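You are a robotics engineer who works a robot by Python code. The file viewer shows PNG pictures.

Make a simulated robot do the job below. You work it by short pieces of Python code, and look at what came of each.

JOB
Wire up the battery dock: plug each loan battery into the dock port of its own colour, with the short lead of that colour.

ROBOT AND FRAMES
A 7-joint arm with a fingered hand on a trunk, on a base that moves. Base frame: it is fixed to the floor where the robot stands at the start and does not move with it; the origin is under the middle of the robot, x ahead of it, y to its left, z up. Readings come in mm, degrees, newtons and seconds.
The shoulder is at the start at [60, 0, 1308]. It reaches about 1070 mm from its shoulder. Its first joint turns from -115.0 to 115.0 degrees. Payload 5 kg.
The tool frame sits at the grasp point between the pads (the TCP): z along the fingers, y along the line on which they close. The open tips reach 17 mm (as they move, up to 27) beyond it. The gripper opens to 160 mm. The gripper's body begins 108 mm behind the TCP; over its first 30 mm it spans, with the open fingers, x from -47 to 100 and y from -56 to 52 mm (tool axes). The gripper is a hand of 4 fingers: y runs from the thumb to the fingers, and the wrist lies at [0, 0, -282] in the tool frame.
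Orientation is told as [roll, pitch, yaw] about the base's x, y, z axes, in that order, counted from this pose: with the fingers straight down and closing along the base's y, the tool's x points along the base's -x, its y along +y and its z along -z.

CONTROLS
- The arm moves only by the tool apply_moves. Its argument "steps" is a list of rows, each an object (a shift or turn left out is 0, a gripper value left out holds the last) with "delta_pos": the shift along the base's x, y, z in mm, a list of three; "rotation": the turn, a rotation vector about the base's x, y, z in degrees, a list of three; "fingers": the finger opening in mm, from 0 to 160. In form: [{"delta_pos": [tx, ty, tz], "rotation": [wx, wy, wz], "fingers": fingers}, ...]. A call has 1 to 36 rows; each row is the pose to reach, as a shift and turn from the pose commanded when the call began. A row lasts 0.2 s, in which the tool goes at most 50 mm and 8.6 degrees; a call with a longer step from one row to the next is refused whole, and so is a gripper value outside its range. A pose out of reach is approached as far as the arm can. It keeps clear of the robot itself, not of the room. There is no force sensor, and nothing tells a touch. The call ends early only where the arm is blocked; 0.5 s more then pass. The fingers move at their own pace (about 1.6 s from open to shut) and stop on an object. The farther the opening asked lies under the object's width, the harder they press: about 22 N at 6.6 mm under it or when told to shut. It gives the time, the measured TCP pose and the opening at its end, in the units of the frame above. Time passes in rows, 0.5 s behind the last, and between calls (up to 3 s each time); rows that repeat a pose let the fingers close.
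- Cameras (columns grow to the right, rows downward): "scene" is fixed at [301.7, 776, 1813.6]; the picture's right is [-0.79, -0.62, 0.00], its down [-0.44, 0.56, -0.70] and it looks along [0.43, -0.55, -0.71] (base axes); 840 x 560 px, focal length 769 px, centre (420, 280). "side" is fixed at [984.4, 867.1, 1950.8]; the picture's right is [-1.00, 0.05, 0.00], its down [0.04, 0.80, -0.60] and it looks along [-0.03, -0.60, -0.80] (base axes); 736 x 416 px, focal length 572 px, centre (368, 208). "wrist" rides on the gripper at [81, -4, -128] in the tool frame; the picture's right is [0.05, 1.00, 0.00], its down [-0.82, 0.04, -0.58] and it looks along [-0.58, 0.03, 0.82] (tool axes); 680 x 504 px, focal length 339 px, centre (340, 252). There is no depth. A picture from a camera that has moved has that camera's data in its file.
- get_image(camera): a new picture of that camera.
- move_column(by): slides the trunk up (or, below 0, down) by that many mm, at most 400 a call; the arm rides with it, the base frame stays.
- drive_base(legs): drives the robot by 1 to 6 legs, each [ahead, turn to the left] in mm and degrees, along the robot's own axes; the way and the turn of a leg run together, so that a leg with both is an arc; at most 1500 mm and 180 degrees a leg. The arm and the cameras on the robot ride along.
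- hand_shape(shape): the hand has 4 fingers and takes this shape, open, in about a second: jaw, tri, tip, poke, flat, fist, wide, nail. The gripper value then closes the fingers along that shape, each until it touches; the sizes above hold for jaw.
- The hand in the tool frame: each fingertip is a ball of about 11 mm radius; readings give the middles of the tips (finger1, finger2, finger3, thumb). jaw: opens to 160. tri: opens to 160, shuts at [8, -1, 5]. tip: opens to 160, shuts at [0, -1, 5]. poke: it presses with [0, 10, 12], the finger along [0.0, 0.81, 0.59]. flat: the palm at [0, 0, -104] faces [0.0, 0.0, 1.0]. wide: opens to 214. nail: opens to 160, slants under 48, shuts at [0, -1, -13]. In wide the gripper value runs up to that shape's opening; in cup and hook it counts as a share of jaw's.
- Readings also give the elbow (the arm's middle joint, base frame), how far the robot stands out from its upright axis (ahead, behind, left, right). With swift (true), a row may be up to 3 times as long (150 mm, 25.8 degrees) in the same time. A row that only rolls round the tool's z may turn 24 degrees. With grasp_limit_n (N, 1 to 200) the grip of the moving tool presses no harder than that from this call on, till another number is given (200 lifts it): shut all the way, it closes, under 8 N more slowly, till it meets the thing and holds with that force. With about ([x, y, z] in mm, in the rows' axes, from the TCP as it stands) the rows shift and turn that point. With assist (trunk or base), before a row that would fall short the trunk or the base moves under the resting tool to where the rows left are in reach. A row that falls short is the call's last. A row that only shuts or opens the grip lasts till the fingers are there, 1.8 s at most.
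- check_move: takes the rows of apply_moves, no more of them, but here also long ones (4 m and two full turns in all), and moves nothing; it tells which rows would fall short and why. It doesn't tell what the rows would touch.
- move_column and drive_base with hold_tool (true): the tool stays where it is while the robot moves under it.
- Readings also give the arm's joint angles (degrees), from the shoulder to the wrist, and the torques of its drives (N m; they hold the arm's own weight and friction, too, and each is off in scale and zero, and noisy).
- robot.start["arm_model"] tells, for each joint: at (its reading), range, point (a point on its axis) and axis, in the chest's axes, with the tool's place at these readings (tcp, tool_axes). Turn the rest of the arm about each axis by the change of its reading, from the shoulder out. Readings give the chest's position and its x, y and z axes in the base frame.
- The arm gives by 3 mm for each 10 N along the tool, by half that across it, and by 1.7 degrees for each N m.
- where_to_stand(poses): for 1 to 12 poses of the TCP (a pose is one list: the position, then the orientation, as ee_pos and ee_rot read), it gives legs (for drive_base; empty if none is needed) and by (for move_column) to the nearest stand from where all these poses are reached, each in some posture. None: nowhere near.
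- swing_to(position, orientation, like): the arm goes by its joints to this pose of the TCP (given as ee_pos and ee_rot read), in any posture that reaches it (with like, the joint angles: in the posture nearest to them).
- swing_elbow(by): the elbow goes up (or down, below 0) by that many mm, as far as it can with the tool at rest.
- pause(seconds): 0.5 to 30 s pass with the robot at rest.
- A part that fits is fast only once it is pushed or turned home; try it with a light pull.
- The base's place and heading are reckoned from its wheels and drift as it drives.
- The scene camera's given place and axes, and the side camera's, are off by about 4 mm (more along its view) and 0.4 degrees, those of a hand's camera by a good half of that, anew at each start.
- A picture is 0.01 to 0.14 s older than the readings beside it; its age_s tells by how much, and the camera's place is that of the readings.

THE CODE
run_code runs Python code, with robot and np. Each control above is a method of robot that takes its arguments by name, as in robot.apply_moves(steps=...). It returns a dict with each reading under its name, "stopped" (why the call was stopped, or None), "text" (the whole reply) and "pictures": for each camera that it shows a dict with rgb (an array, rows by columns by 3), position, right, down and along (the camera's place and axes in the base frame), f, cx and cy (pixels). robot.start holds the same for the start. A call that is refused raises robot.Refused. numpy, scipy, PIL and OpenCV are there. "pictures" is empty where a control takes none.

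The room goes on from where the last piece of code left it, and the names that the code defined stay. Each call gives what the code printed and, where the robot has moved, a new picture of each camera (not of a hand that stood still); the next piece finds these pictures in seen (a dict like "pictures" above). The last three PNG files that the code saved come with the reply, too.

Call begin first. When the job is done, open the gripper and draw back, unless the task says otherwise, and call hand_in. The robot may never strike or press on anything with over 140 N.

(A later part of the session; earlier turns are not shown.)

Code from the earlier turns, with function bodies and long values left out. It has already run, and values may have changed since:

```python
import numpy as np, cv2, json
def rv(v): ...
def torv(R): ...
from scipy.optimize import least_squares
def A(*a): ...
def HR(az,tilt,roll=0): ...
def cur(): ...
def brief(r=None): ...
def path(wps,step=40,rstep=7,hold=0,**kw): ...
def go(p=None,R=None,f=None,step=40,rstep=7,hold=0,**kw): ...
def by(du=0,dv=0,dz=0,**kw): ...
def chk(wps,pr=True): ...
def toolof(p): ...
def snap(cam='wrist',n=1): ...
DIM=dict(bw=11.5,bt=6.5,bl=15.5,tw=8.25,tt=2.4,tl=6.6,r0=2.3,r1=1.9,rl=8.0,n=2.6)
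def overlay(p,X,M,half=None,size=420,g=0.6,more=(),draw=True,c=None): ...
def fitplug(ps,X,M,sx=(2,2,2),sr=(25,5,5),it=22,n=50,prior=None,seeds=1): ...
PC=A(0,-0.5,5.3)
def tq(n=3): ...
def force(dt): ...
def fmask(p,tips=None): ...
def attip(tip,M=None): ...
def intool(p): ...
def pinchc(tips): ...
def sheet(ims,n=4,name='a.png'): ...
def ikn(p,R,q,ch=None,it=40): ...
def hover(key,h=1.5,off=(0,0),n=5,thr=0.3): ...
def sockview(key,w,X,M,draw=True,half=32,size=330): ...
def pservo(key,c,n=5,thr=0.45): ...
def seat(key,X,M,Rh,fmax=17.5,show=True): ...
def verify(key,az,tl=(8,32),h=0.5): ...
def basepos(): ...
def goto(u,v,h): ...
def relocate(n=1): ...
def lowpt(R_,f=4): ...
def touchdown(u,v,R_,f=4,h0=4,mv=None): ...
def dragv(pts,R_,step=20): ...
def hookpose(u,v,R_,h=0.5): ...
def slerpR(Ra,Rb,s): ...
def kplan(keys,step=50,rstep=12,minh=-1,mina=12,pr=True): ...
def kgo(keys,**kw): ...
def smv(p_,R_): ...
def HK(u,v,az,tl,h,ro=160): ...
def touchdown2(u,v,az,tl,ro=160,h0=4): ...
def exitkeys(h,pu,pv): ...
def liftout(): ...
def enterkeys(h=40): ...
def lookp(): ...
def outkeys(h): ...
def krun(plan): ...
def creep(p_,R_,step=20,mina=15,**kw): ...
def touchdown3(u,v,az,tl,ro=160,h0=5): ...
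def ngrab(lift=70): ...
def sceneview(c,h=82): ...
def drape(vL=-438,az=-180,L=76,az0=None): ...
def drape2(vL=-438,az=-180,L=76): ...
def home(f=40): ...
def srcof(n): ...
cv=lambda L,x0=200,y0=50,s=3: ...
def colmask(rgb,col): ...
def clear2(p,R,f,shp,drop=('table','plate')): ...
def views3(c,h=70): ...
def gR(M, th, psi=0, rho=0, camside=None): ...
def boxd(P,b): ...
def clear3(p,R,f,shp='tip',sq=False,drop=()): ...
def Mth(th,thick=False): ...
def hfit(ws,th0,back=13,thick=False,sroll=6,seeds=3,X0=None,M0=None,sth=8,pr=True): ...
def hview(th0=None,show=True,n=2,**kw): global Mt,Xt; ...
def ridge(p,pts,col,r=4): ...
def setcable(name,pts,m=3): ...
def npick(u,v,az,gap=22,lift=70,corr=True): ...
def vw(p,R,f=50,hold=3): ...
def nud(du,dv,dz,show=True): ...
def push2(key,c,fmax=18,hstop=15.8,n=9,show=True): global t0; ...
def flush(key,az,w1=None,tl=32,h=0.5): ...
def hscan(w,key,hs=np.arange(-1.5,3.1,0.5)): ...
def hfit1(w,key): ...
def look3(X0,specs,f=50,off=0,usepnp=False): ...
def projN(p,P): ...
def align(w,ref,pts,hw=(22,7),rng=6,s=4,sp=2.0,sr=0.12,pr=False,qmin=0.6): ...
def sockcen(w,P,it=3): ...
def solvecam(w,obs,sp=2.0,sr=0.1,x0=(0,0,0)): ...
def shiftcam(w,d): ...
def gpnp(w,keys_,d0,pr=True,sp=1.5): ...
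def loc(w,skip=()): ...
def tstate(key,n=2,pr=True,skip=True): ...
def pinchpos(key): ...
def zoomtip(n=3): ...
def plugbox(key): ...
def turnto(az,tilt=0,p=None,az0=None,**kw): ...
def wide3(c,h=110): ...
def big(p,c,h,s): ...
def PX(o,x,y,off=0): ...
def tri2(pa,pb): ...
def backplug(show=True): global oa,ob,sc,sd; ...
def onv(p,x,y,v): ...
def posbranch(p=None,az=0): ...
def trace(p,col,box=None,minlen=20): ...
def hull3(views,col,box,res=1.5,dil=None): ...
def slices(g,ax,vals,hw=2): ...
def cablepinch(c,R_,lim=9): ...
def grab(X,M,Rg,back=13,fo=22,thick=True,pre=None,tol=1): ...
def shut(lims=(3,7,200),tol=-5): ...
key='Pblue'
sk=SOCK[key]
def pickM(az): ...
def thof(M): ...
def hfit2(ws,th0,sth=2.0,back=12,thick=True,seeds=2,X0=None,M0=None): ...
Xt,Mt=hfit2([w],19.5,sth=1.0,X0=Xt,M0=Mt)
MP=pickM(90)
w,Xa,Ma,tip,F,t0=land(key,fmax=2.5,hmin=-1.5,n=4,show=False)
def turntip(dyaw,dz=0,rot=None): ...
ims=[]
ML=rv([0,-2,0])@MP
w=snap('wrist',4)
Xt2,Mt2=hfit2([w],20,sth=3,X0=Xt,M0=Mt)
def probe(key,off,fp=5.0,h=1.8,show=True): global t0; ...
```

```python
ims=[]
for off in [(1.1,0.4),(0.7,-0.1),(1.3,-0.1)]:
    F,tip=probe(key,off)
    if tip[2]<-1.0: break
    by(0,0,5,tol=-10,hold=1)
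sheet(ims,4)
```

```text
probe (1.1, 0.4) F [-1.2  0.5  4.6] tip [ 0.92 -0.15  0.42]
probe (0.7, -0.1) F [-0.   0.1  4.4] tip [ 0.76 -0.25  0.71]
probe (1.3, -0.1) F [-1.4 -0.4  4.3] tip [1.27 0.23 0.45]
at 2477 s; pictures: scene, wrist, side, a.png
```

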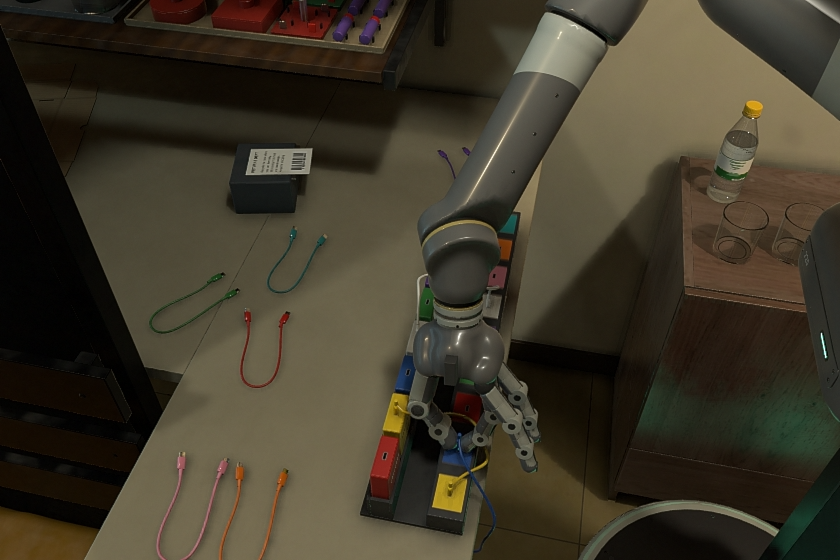

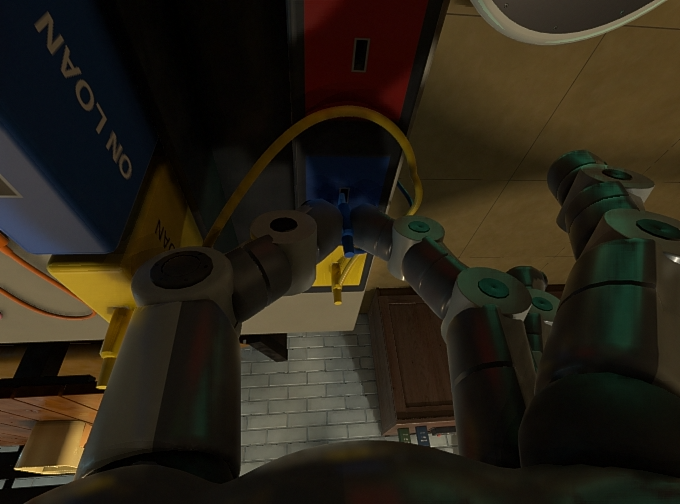

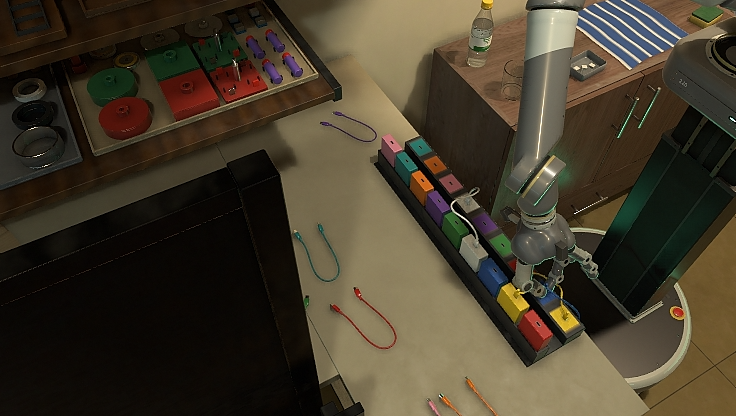

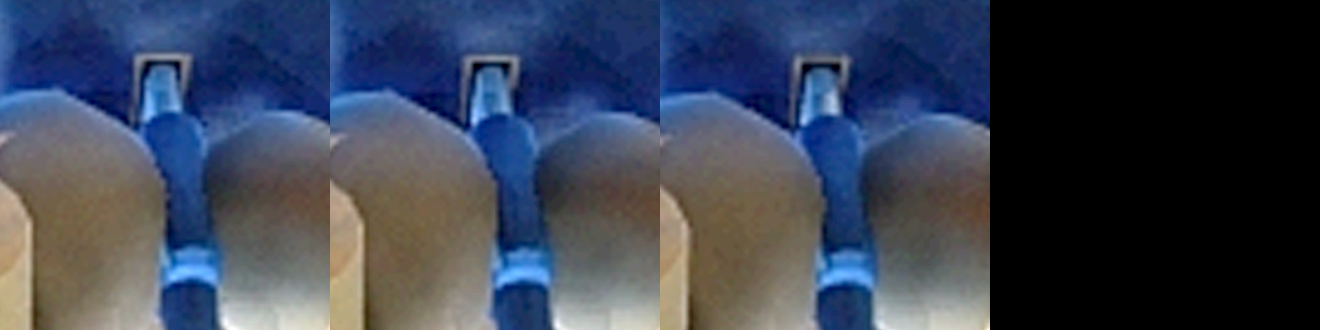

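```python
ims=[]
F,tip=probe(key,(0.6,0.7))
for i in range(7):
    F,tip=nud(-0.1 if F[0]<-1 else 0,0,-1.1)
    if F[2]>19 or tip[2]<-2.5: break
sheet(ims,4)
```

```text
probe (0.6, 0.7) F [-0.3  0.1  5.4] tip [0.6  0.74 0.16]
cmd 0 0 -1.1 F [-0.3  0.   5. ]  tip [0.61 0.74 0.16]  lean [-2.3 -0.1] yaw 0.3 pinch h 18.7 n 1
cmd 0 0 -1.1 F [-0.3 -1.4  9.6]  tip [0.94 0.76 0.09]  lean [-2.3 -0.1] yaw 0.3 pinch h 18.6 n 1
cmd 0 0 -1.1 F [-0.8 -0.  10.7]  tip [1.01 0.73 0.04]  lean [-2.3 -0.1] yaw 0.3 pinch h 18.5 n 1
cmd 0 0 -1.1 F [-0.7  0.1 12.5]  tip [ 1.21  0.79 -0.13]  lean [-2.4 -0.1] yaw 0.3 pinch h 18.4 n 1
cmd 0 0 -1.1 F [-0.8  0.2 15. ]  tip [ 1.26  1.24 -1.03]  lean [-2.5 -0.3] yaw 0.4 pinch h 17.5 n 1
cmd 0 0 -1.1 F [ 0.5  0.8 17.8]  tip [ 1.33  1.19 -1.09]  lean [-2.7 -0.3] yaw 0.4 pinch h 17.4 n 1
cmd 0 0 -1.1 F [ 0.5  0.8 20.3]  tip [ 1.47  1.25 -1.3 ]  lean [-2.7 -0.3] yaw 0.4 pinch h 17.2 n 1
at 2501 s; pictures: scene, wrist, side, a.png
```

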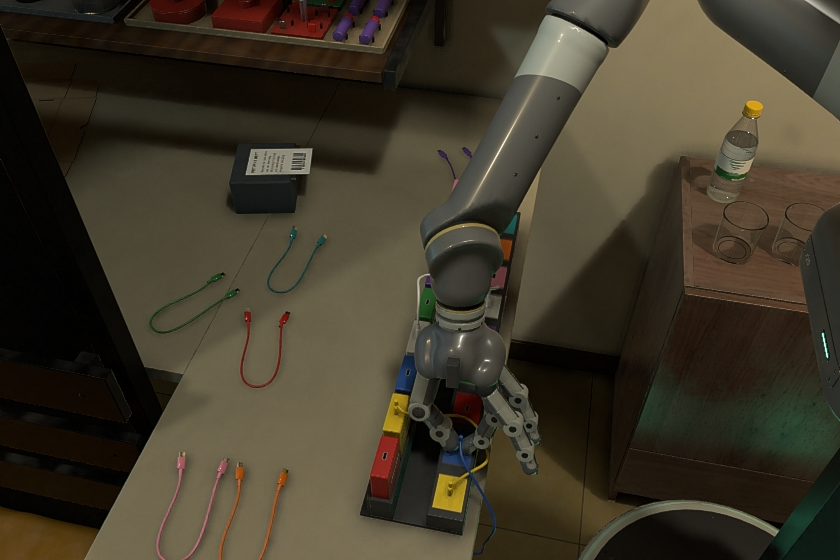

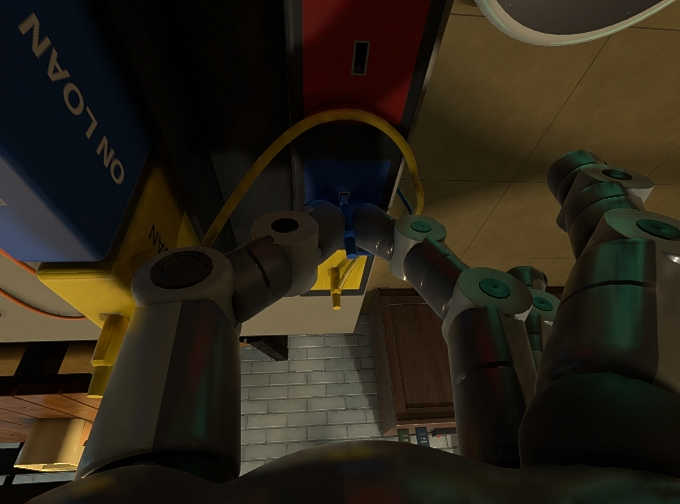

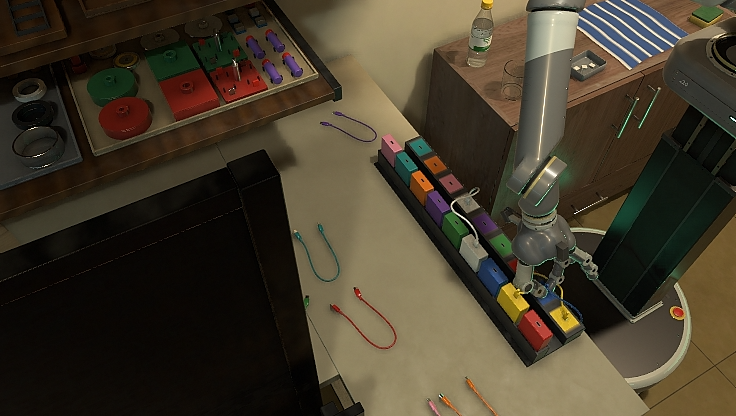

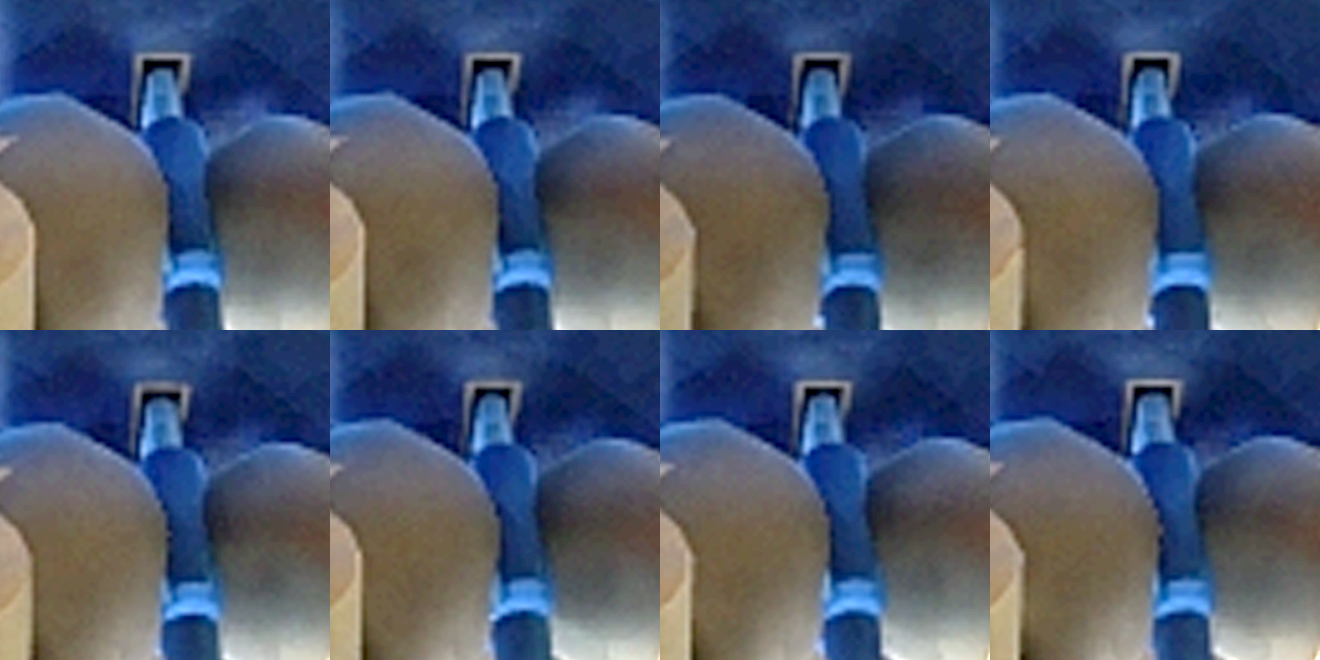

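```python
ims=[]
by(0,0,12,tol=-10,hold=1); by(0,0,25,tol=-10)
go(A(640,40,1030),HR(88,18),step=20); go(A(600,80,1150),HR(88,18),step=25,hold=2); brief()
sc=snap('scene'); print(sc['position'],sc['along'])
cpos=sc['position']; al=sc['along']
def showpose(dist,zdir,ydir):
    z=zdir/np.linalg.norm(zdir); y=ydir-z*(ydir@z); y/=np.linalg.norm(y); R_=np.c_[np.cross(y,z),y,z]
    return cpos+al*dist-R_@PC,R_
for tl in (60,90,115):
    R_=HR(90,tl); p_=cpos+al*330-R_@PC; q_,e_=ikn(p_,R_,A(-30,50,30,80,-30,-20,-150)); print(tl,np.round(p_),np.round(q_),round(e_,3),np.degrees(np.arccos(-(R_@Mt[:,0])@al)))
```

```text
t 2506.2 at [ 599.7   79.2 1150.9] err [-0.3 -0.8  0.9] rerr [0.  0.2 0. ] gap 0.1 q [  51   37   71  133  -44   37 -144] elb [ 407. -245. 1672.] 
[ 619.57  569.66 1818.29] [ 0.15 -0.68 -0.72]
60 [ 668.  341. 1584.] [  39.   51.  107.   93.  -33.   56. -140.] 0.0 97.27188865634807
90 [ 668.  340. 1581.] [  36.   87.  118.  111.  -58.   32. -122.] 0.0 67.93850336134305
115 [ 668.  341. 1579.] [ 40.  71.  91. 116. -85. -41. -54.] 0.0 44.06610930652758
at 2507 s; pictures: scene, wrist, side
```

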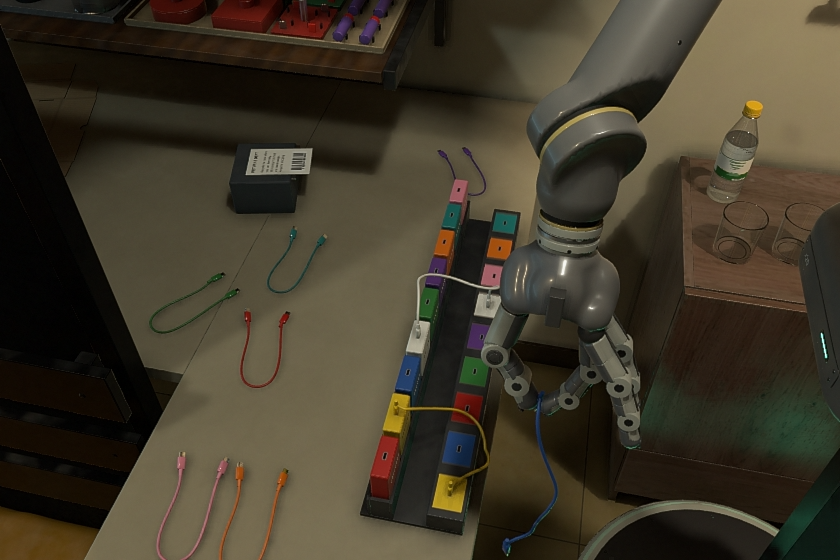

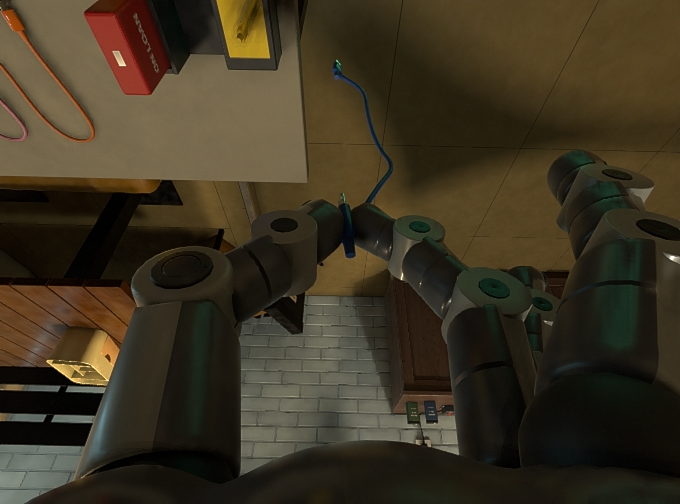

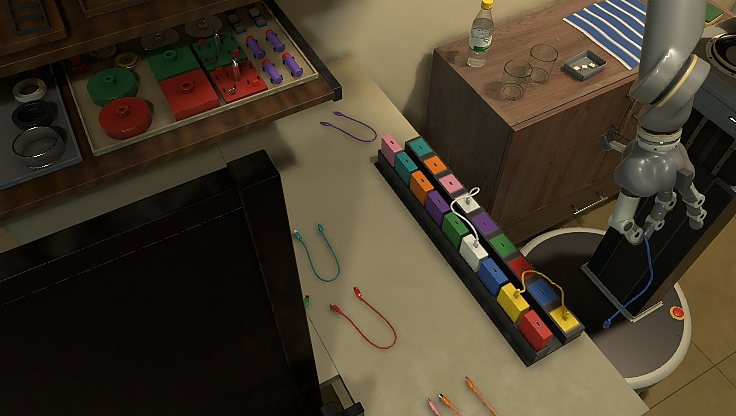

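```python
ims=[]
wps=[(A(620,160,1330),HR(80,35)),(A(660,300,1520),HR(85,65)),(A(655,390,1630),HR(88,95)),(cpos+al*230,HR(92,125))]
for wp in wps:
    if not chk([wp]): break
    go(*wp,step=30,rstep=5); brief()
go(hold=5)
sc=snap('scene',4); w=snap('wrist',4); tp,tR=toolof(w); Xw=tp+tR@Xt
a,oa=big(sc,Xw,75,6); sheet([a],1)
```

```text
every row is in reach
t 2509.7 at [ 618.7  160.6 1327.4] err [-1.3  0.6 -2.6] rerr [-0.1 -0.1  0.2] gap 0.1 q [  69   39  102  127  -30   45 -142] elb [ 346. -288. 1677.] 
every row is in reach
t 2512.1 at [ 658.5  299.7 1520.2] err [-1.5 -0.3  0.2] rerr [ 0.   0.  -0.1] gap 0.1 q [  53   52  107  111  -20   37 -142] elb [ 436. -295. 1618.] 
every row is in reach
t 2514.4 at [ 654.5  389.9 1630.6] err [-0.5 -0.1  0.6] rerr [-0.1  0.2  0.1] gap 0.1 q [  36   71  110  110  -17   12 -142] elb [ 540. -264. 1509.] 
every row is in reach
t 2516.8 at [ 652.2  413.9 1652.1] err [-1.4  0.3 -0.8] rerr [-0.   0.1  0. ] gap 0.1 q [  12  111  125  108  -41    7 -151] elb [ 594. -128. 1256.]
at 2518 s; pictures: scene, wrist, side, a.png
```

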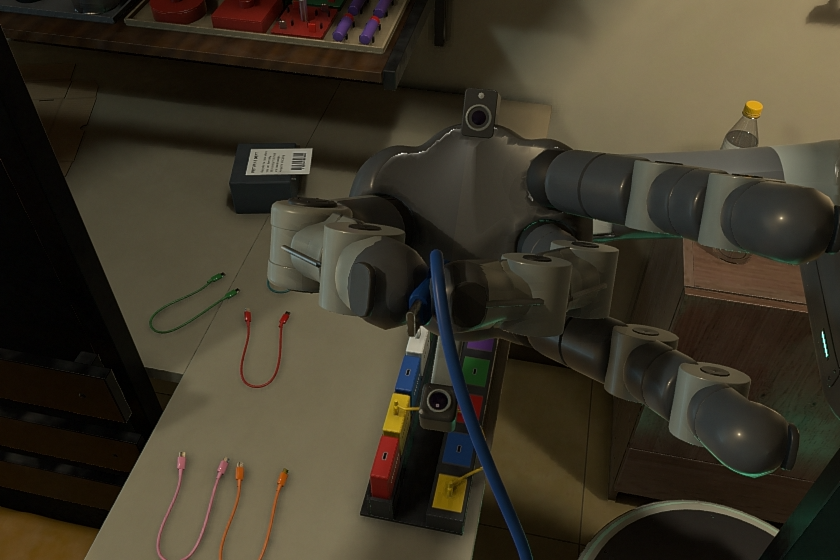

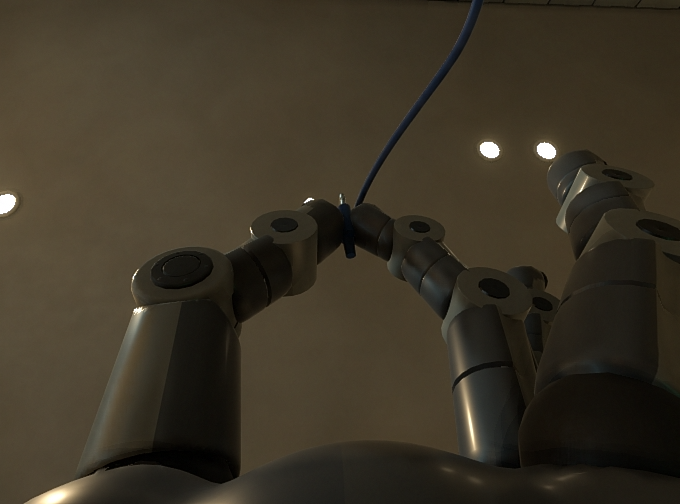

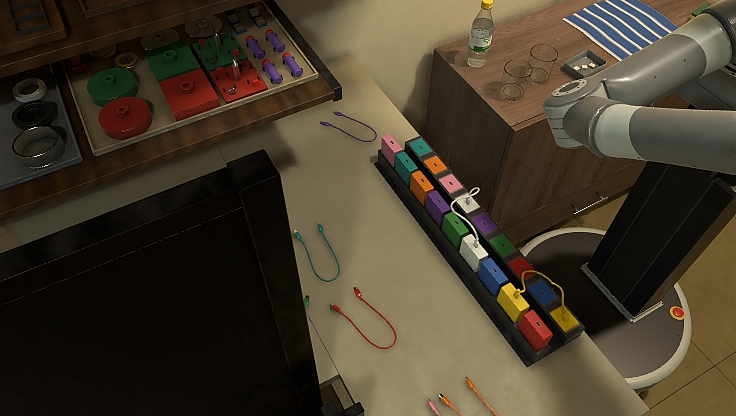

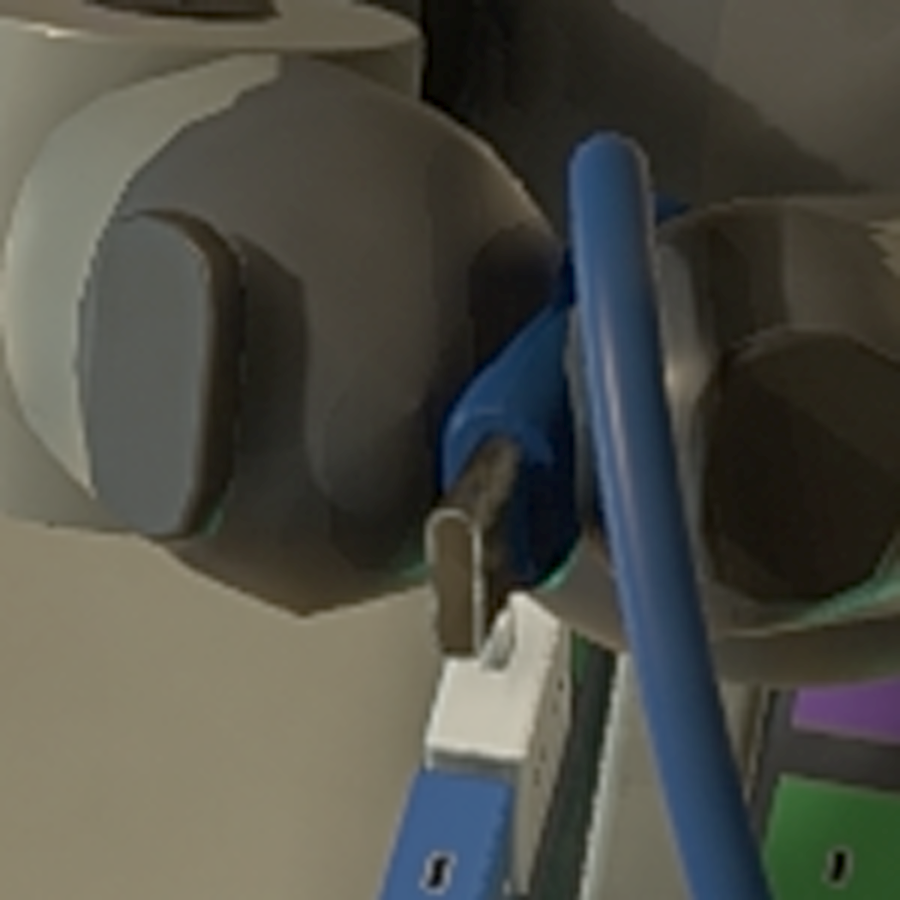

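```python
ims=[]
Xw,Mw=tp+tR@Xt,tR@Mt
def toc(P): return (projN(sc,P)+0.5-A(oa[0],oa[1]))*oa[2]
e1=toc(Xw+7.3*Mw[:,0]+4.1*Mw[:,1]); e2=toc(Xw+7.3*Mw[:,0]-4.1*Mw[:,1]); print('end face',e1,e2,'slope',np.degrees(np.arctan((e1[0]-e2[0])/(e1[1]-e2[1]))))
s1=toc(Xw+4.1*Mw[:,1]); s2=toc(Xw-4.1*Mw[:,1]); print('shoulder',s1,s2)
cen=(e1+e2)/2; sh=A(457,583)-cen; print(sh)
sc2=dict(sc); sc2['cx']=sc['cx']+sh[0]/6; sc2['cy']=sc['cy']+sh[1]/6; sc2['mask']=None
ims.append(overlay(sc2,Xw,Mw,size=600,half=40))
fmask(w); Xt2,Mt2=hfit2([w],21,sth=4,X0=Xt,M0=Mt); ims.append(overlay(intool(w),Xt2,Mt2,size=600,half=40,c=(341,220)))
sheet(ims,2)
```

```text
end face [401.87 456.4 ] [400.97 608.51] slope -0.33944988010071886
shoulder [451.42 376.87] [449.6  526.26]
[55.58 50.54]
  hfit 0.476 th 23.3 side -8.3 roll 1.7 pinch in plug [-10.9   0.1  -0.4] tip [ 7.3 -2.3 21.3]
at 2518 s; pictures: a.png
```

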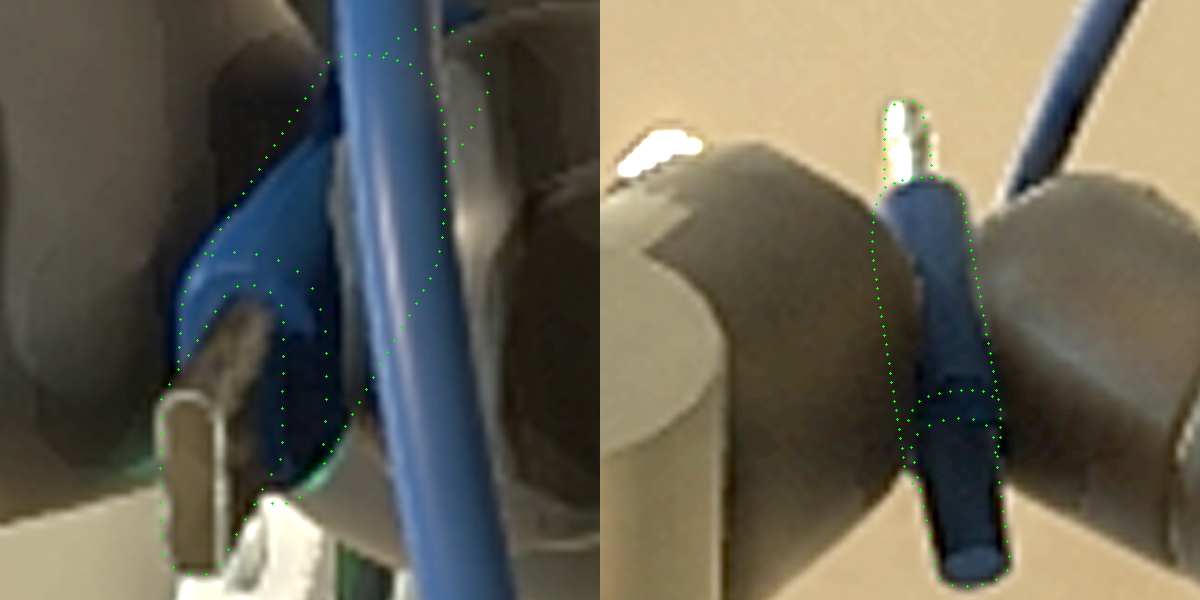

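```python
ims=[]
def axview(Mt_,dist=200):
    # hand pose that points plug axis at the scene camera, keeping pinch axis horizontal
    a=-al; y0=HR(92,125)[:,1]; n=y0-a*(y0@a); n/=np.linalg.norm(n)
    s=np.sign(Mt_[1,2]); Mw=np.c_[a,np.cross(n*s,a),n*s]; R_=Mw@Mt_.T
    return cpos+al*dist-R_@Xt,R_
Mg=rv([0,-3,0])@Mt
wp=axview(Mg); print(np.round(wp[0]),np.round(wp[1][:,2],2),thof(Mg))
if chk([wp]):
    go(*wp,rstep=4,hold=5); brief()
    sc=snap('scene',4); w=snap('wrist',4); tp,tR=toolof(w); Xw=tp+tR@Xt
    a,oa=big(sc,Xw,45,10); sheet([a],1)
```

```text
[ 652.  424. 1662.] [-0.26  0.42  0.87] 16.66794863082638
would fall short: row 1 (row 1: the arm would meet the robot's body; short by 13.0 mm and 29.0 degrees; another posture of the arm reaches the last pose; with assist the robot looks for a place from which the rows are in reach)
at 2518 s; pictures: scene, wrist, side
```

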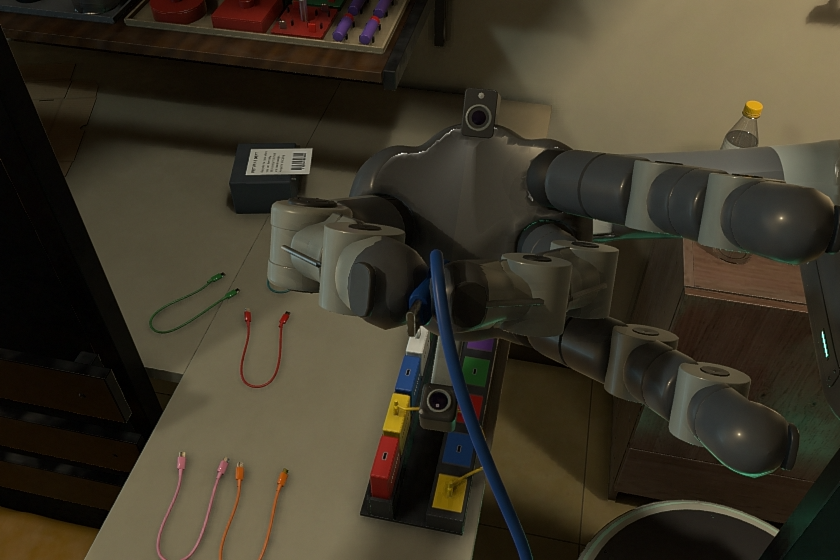

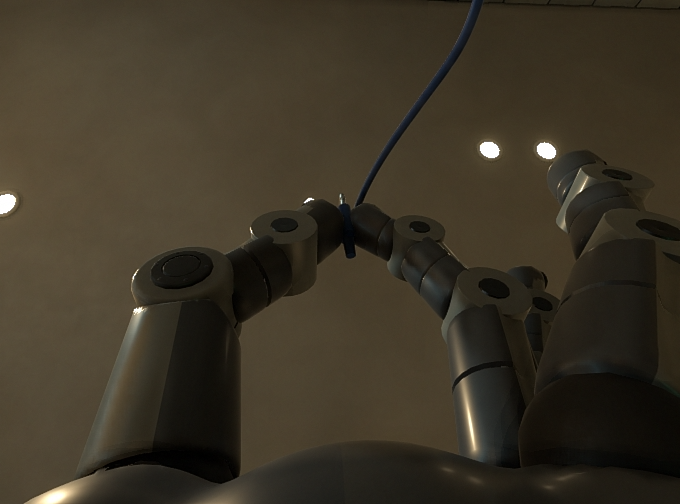

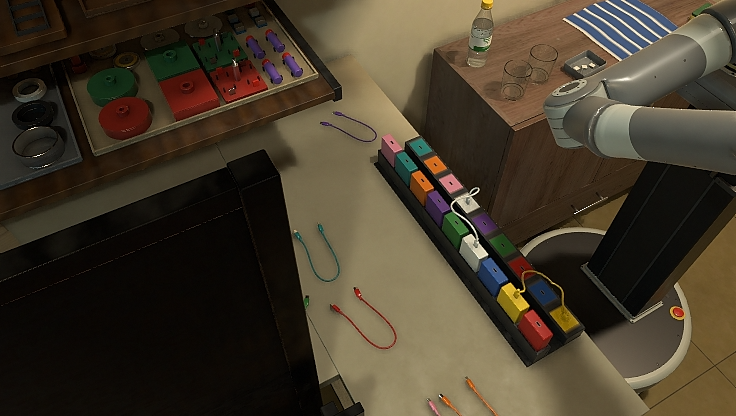

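```python
ims=[]
SV=[(sc,w)]
pa,Ra=cur()
zd=A(1,0,0); 
pb,Rb=showpose(240,zd-al*(zd@al)-al*0.25,-al)
print(np.round(pb),np.round(Rb,2))
for s in (0.33,0.66,1.0):
    wp=(pa+(pb-pa)*s,slerpR(Ra,Rb,s))
    if not chk([wp]): break
    go(*wp,rstep=5,hold=5); brief()
    sc=snap('scene',4); w=snap('wrist',3); tp,tR=toolof(w); Xw=tp+tR@Xt; SV.append((sc,w))
    a,oa=big(sc,Xw,50,6); ims.append(a)
sheet(ims,3)
```

```text
[ 650.  406. 1644.] [[ 0.   -0.39  0.92]
 [ 0.73  0.63  0.26]
 [-0.69  0.67  0.28]]
every row is in reach
t 2520.3 at [ 651.6  410.6 1651.4] err [-0.8 -0.3  1.3] rerr [ 0.3 -0.1 -0.1] gap 0.1 q [  17   98  112  122  -12  -44 -142] elb [ 608. -156. 1335.] 
every row is in reach
t 2524.9 at [ 651.9  408.1 1648.1] err [ 0.7 -0.2  0.7] rerr [-0.1 -0.  -0. ] gap 0.1 q [   2   99  118  125   11  -87 -144] elb [ 611.  -55. 1321.] 
every row is in reach
t 2528.2 at [ 650.4  405.  1644.7] err [ 0.4 -0.7  0.2] rerr [-0.1  0.1 -0.3] gap 0.1 q [ -22  103  130  115   16 -124 -141] elb [ 567.   93. 1307.]
at 2529 s; pictures: scene, wrist, side, a.png
```

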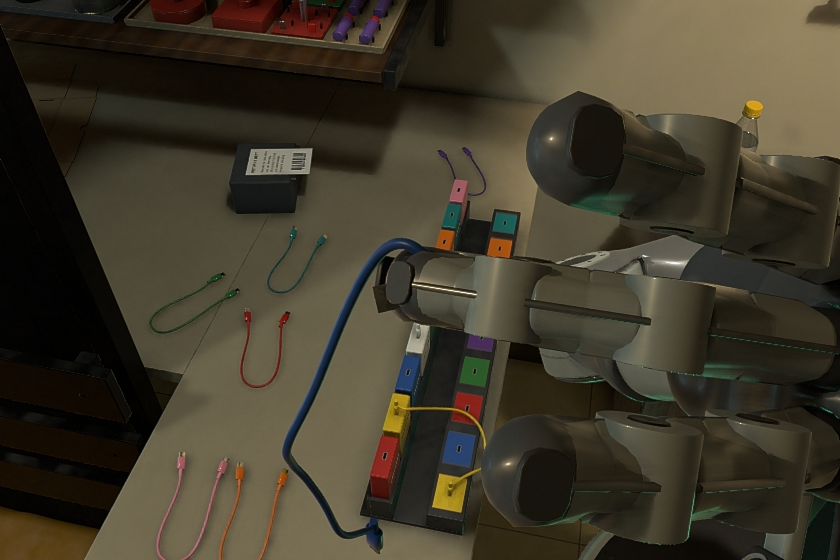

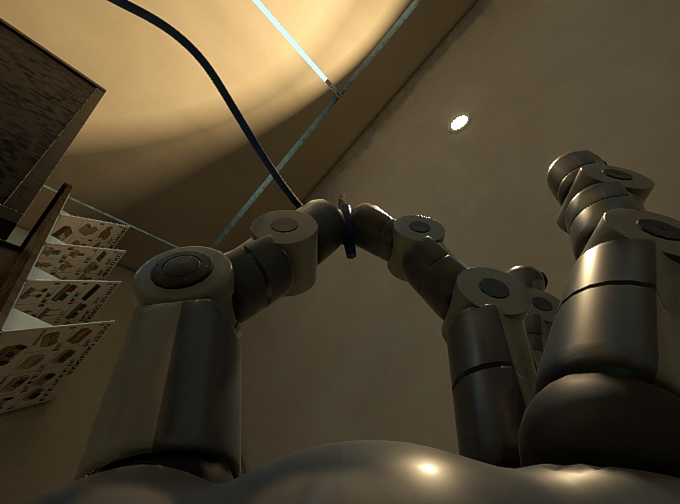

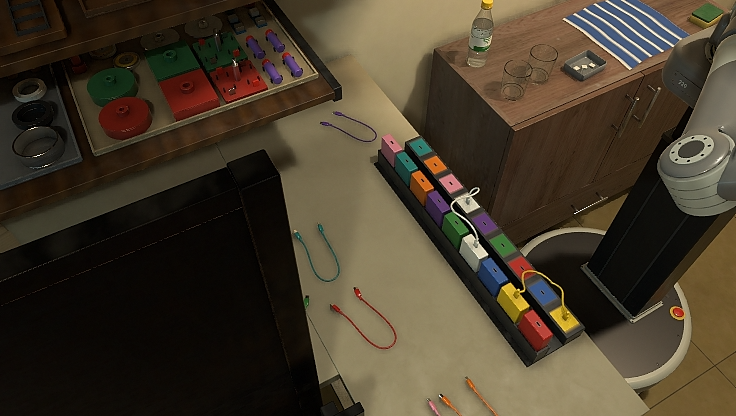

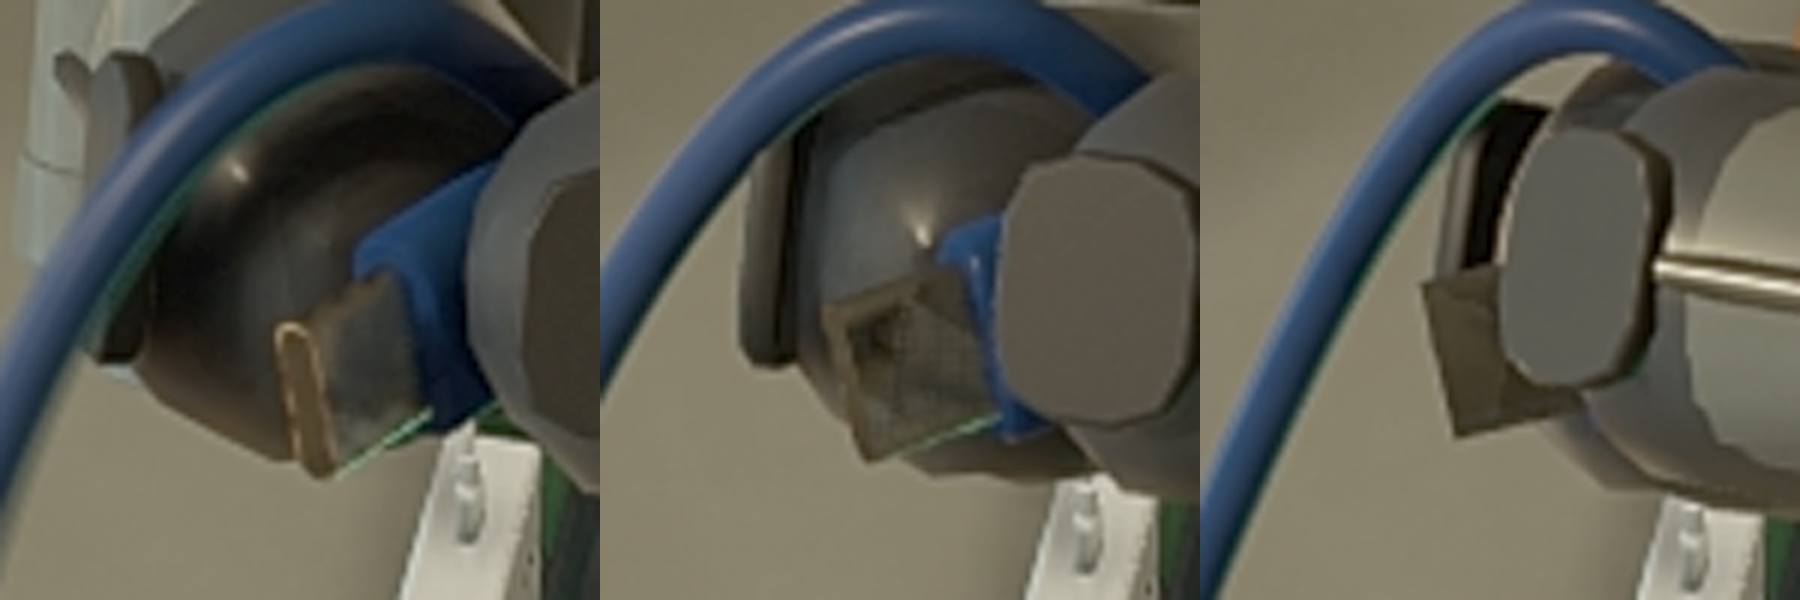

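```python
def imgdir(p,X,d):
    a=projN(p,X+d*2)-projN(p,X-d*2); return np.degrees(np.arctan2(a[1],a[0]))
obsl=[(0,1,90-4.4,1.0),(1,1,90-11.6,1.0),(1,0,-33,1.5),(2,1,90-16.7,1.5),(2,0,-21,1.0),(3,1,90-12.6,0.7),(3,0,-14.4,0.7)]
def ff(x):
    Mx=Mt@rv(x); out=[]
    for k,ax,ang,s in obsl:
        tp,tR=toolof(SV[k][1]); Mw=tR@Mx; Xw=tp+tR@Xt+4*Mw[:,0]
        out.append(((imgdir(SV[k][0],Xw,Mw[:,ax])-ang+90)%180-90)/s)
    return out
r_=least_squares(ff,np.zeros(3)); Mx=Mt@rv(r_.x); print(r_.x,np.round(r_.fun,1))
print('th %.1f side %.1f roll %.1f'%(thof(Mx),np.degrees(np.arcsin(Mx[1,0])),np.degrees(np.arcsin(Mx[1,1]))))
print('old th %.1f side %.1f roll %.1f'%(thof(Mt),np.degrees(np.arcsin(Mt[1,0])),np.degrees(np.arcsin(Mt[1,1]))))
print(DIM, SV[0][1]['tips'])
```

```text
[ 3.12 -0.87 -2.58] [ 0.4 -0.8 -0.3  0.9  0.5 -1.4  1.1]
th 22.3 side -7.9 roll -4.8
old th 19.7 side -7.1 roll -1.4
{'bw': 10.9, 'bt': 5.8, 'bl': 16.0, 'tw': 8.25, 'tt': 2.4, 'tl': 7.3, 'r0': 2.5, 'r1': 2.2, 'rl': 8.8, 'n': 3.1} [[ 29.9  94.5   4.2]
 [  0.1  11.6   6.8]
 [-29.7  94.6   5.3]
 [  0.3 -12.2   2.6]]
at 2529 s; pictures: none, as the robot has not moved
```

```python
ims=[]
def Mpin(th,beta=9.0):
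    return rv([beta,0,0])@Mth(th,True)
for b in (9,-9):
    m=Mpin(22,b); print(b,thof(m),np.degrees(np.arcsin(m[1,0])),np.degrees(np.arcsin(m[1,1])))
for s in (0.66,0.33,0.0):
    wp=(pa+(pb-pa)*s,slerpR(Ra,Rb,s))
    if not chk([wp]): raise RuntimeError
    go(*wp,rstep=6)
brief()
for wp in [(A(655,390,1630),HR(88,95)),(A(660,300,1520),HR(85,65)),(A(620,160,1330),HR(80,35)),(A(590,60,1200),HR(85,18))]:
    if not chk([wp]): raise RuntimeError
    go(*wp,step=30,rstep=5); brief()
```

```text
9 22.24762748853289 -8.339798780438668 -3.3595365819217227
-9 22.24762748853289 8.339798780438668 3.359536581921748
every row is in reach
every row is in reach
every row is in reach
t 2533.6 at [ 654.1  414.4 1652. ] err [ 0.5  0.8 -0.9] rerr [-0.2  0.1  0.2] gap 0.1 q [  12  111  126  108  -47    8 -146] elb [ 595. -123. 1251.] 
every row is in reach
t 2535.9 at [ 655.4  389.  1630. ] err [ 0.4 -1.  -0. ] rerr [-0.  -0.1 -0.1] gap 0.1 q [  35   74  113  109  -37   14 -126] elb [ 551. -257. 1490.] 
every row is in reach
t 2538.2 at [ 661.5  300.6 1521.7] err [1.5 0.6 1.7] rerr [0.2 0.2 0.2] gap 0.1 q [  50   60  110  110  -38   41 -130] elb [ 467. -301. 1575.] 
every row is in reach
t 2540.8 at [ 622.4  160.  1331.4] err [ 2.4 -0.   1.4] rerr [0.  0.2 0.1] gap 0.1 q [  66   49  105  126  -47   52 -131] elb [ 379. -326. 1626.] 
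every row is in reach
t 2542.9 at [ 590.    58.8 1201. ] err [ 0.  -1.2  1. ] rerr [ 0.3 -0.1  0. ] gap 0.1 q [  67   45   91  135  -56   52 -137] elb [ 371. -314. 1642.]
at 2543 s; pictures: scene, wrist, side
```

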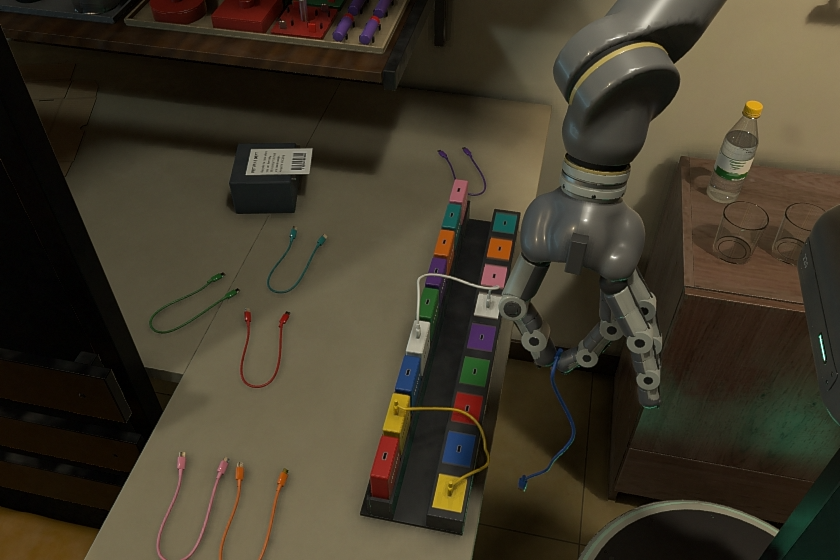

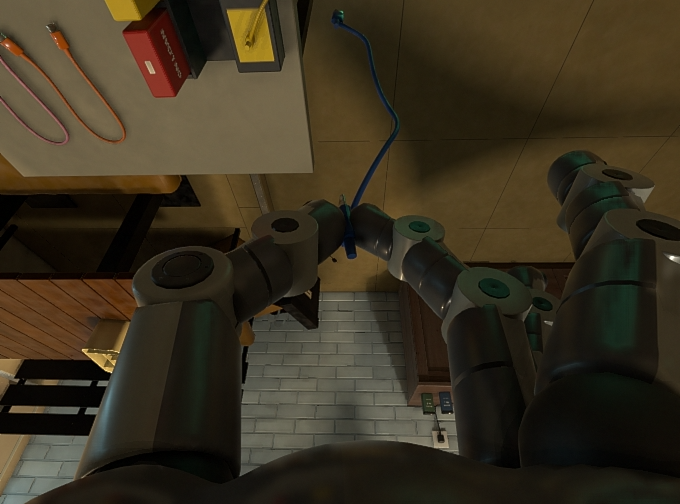

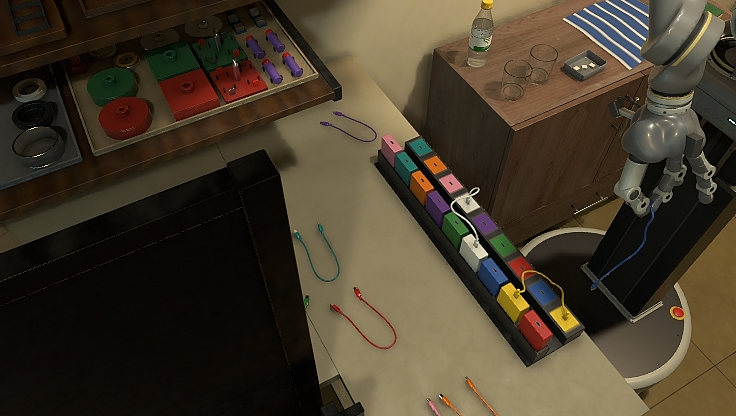

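```python
ims=[]
def hfit3(ws,th0,sth=3.0,back=12,X0=None,M0=None,fixM=False,seeds=2):
    qs=[intool(w) for w in ws]; pc=np.mean([pinchc(w['tips']) for w in ws],0); pc=A(pc[0],pc[1],0.5*pc[2]+2.4)
    M0=Mpin(th0,8.8)@rv([1,0,0]) if M0 is None else M0; X0=pc+M0[:,0]*back if X0 is None else X0
    def prior(X,M):
        d=pc-X; d=d-M[:,0]*(d@M[:,0]); d[1]=0
        rl=np.degrees(np.arcsin(np.clip(M[1,1],-1,1)))+8.8*np.sin(np.radians(thof(M)))+1
        pen=0.004*(d@d)+0.004*(rl/0.7)**2+0.004*((thof(M)-th0)/sth)**2
        if fixM: pen+=0.02*np.sum(torv(M0.T@M)**2)
        return pen
    fits=sorted(fitplug(qs,X0,M0,sx=(.7,.7,.7),sr=(.3,.3,.3) if fixM else (1,2,3),prior=prior,seeds=seeds),key=lambda r:-r[0])
    s,Xa,Ma=fits[0]
    print('  hfit %.3f th %.1f side %.1f roll %.1f'%(s,thof(Ma),np.degrees(np.arcsin(Ma[1,0])),np.degrees(np.arcsin(Ma[1,1]))),'pinch in plug',np.round(Ma.T@(pc-Xa),1),'tip',np.round(Xa+7.3*Ma[:,0],1))
    return Xa,Ma
wS=SV[0][1]; fmask(wS)
w=snap('wrist',3); fmask(w)
hfit3([wS,w],20,sth=4,back=11)
Xt,Mt=hfit3([wS,w],22.3,X0=Xt,M0=Mx,fixM=True)
MP=pickM(90); ML=rv([0,-2.5,0])@MP
print(clear3(*attip(sk+A(0,0,-3),ML),0,sq=True,drop=('bar',)))
p_,R_=attip(sk+A(0,0,40),ML)
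wps=[(A(585,30,1040),HR(88,18)),(A(630,25,1000),R_),(p_,R_)]
if chk(wps):
    path(wps,step=18,hold=1); go(*attip(sk+A(0,0,8),ML),step=12,hold=2,tol=-1); brief()
    F,tip=probe(key,(0,0))
    for i in range(3):
        F,tip=nud(0,0,-1.1)
sheet(ims,4)
```

```text
hfit 0.443 th 22.9 side -8.7 roll -4.1 pinch in plug [-10.3   0.1  -0.7] tip [ 7.1 -2.4 20.8]
  hfit 0.435 th 22.3 side -8.1 roll -4.6 pinch in plug [-10.6  -0.1  -0.8] tip [ 7.  -2.3 21.2]
(-2.2, 'th', 'bats')
every row is in reach
t 2550.1 at [687.5  15.1 947.2] err [-0.5 -0.5 -0.6] rerr [ 0.1 -0.1 -0.1] gap 0.1 q [  45   74   54  109  -68   46 -159] elb [ 516. -325. 1452.] 
probe (0, 0) F [-0.7 -0.2  5.6] tip [ 0.33 -0.61  0.28]
cmd 0 0 -1.1 F [-0.5  0.   4.9]  tip [ 0.34 -0.61  0.28]  lean [-2.7  0.1] yaw -0.0 pinch h 17.7 n 1
cmd 0 0 -1.1 F [ 0.2 -0.3  7.4]  tip [ 0.37 -0.78  0.11]  lean [-2.8  0. ] yaw -0.0 pinch h 17.5 n 1
cmd 0 0 -1.1 F [0.7 0.3 9.6]  tip [ 0.79 -1.69  1.8 ]  lean [-2.9 -0.1] yaw -0.1 pinch h 19.2 n 1
at 2565 s; pictures: scene, wrist, side, a.png
```

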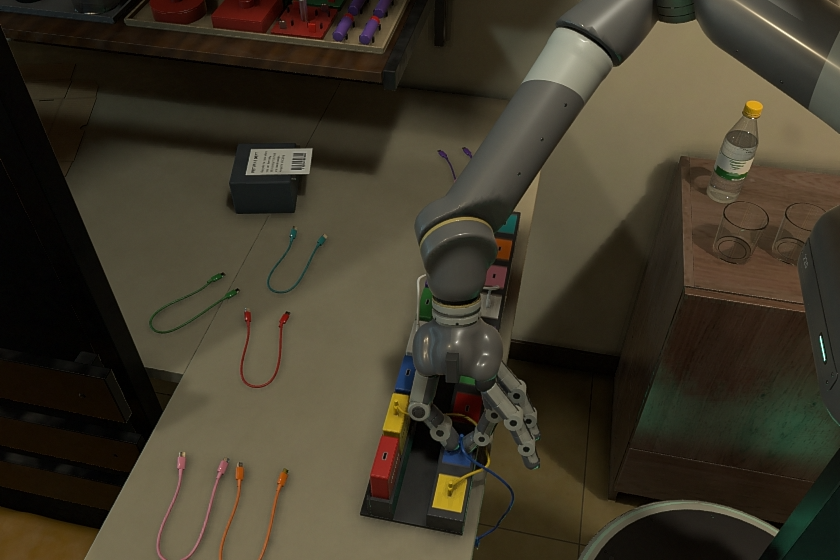

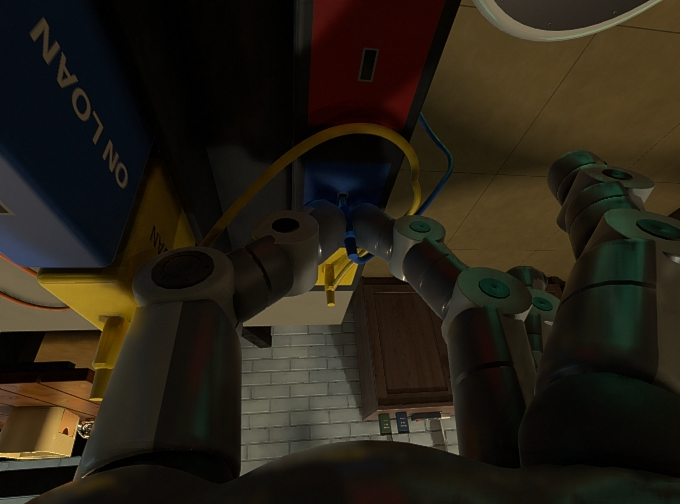

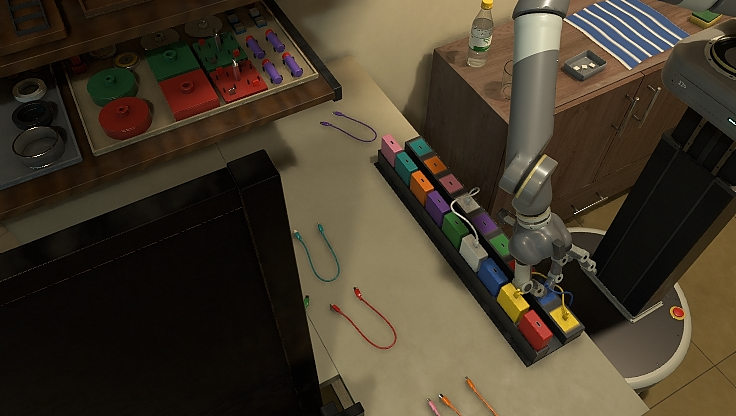

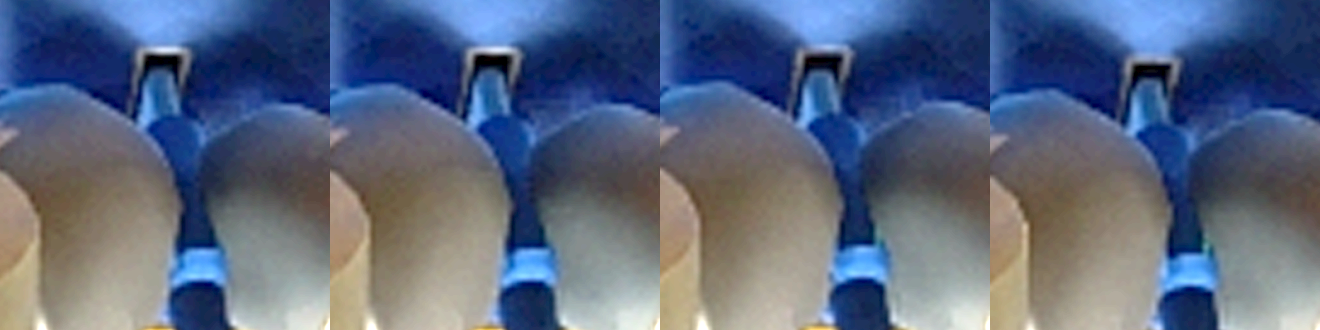

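```python
ims=[]
by(0,0,1.2,tol=-10)
turntip(0,rot=[0,-2,0])
for cmd in [(0,-1.2,0),(-1.2,0,0),(2.4,0,0),(-1.2,0,0),(0,2.2,0),(0,-1.2,0),(0,0,-1)]:
    F,tip=nud(*cmd)
sheet(ims,4)
```

```text
yaw 0 F [ 1.4 -1.   8.4]  tip [-0.26 -1.06  0.42]  lean [-4.6 -0.1] yaw -0.2 pinch h 17.8 n 1
cmd 0 -1.2 0 F [ 0.9 -0.4  8.6]  tip [-0.19 -1.53  0.39]  lean [-4.6 -0.1] yaw -0.1 pinch h 17.8 n 1
cmd -1.2 0 0 F [2.1 0.3 8.4]  tip [-0.31 -2.44  1.46]  lean [-4.7 -0.2] yaw -0.2 pinch h 18.9 n 1
cmd 2.4 0 0 F [-1.  -0.3  8.5]  tip [ 0.36 -2.23  0.94]  lean [-4.5 -0. ] yaw -0.2 pinch h 18.4 n 1
cmd -1.2 0 0 F [0.5 0.2 8.8]  tip [ 0.11 -2.33  0.94]  lean [-4.6 -0.1] yaw -0.2 pinch h 18.4 n 1
cmd 0 2.2 0 F [-0.1 -1.8  9.4]  tip [ 0.08 -0.96  0.41]  lean [-4.5 -0.1] yaw -0.3 pinch h 17.8 n 1
cmd 0 -1.2 0 F [-0.3 -1.7  9.4]  tip [ 0.08 -0.95  0.41]  lean [-4.5 -0.1] yaw -0.3 pinch h 17.8 n 1
cmd 0 0 -1 F [ 0.5 -0.3 10.5]  tip [-0.09 -1.55  0.26]  lean [-4.6 -0. ] yaw -0.1 pinch h 17.7 n 1
at 2579 s; pictures: scene, wrist, side, a.png
```

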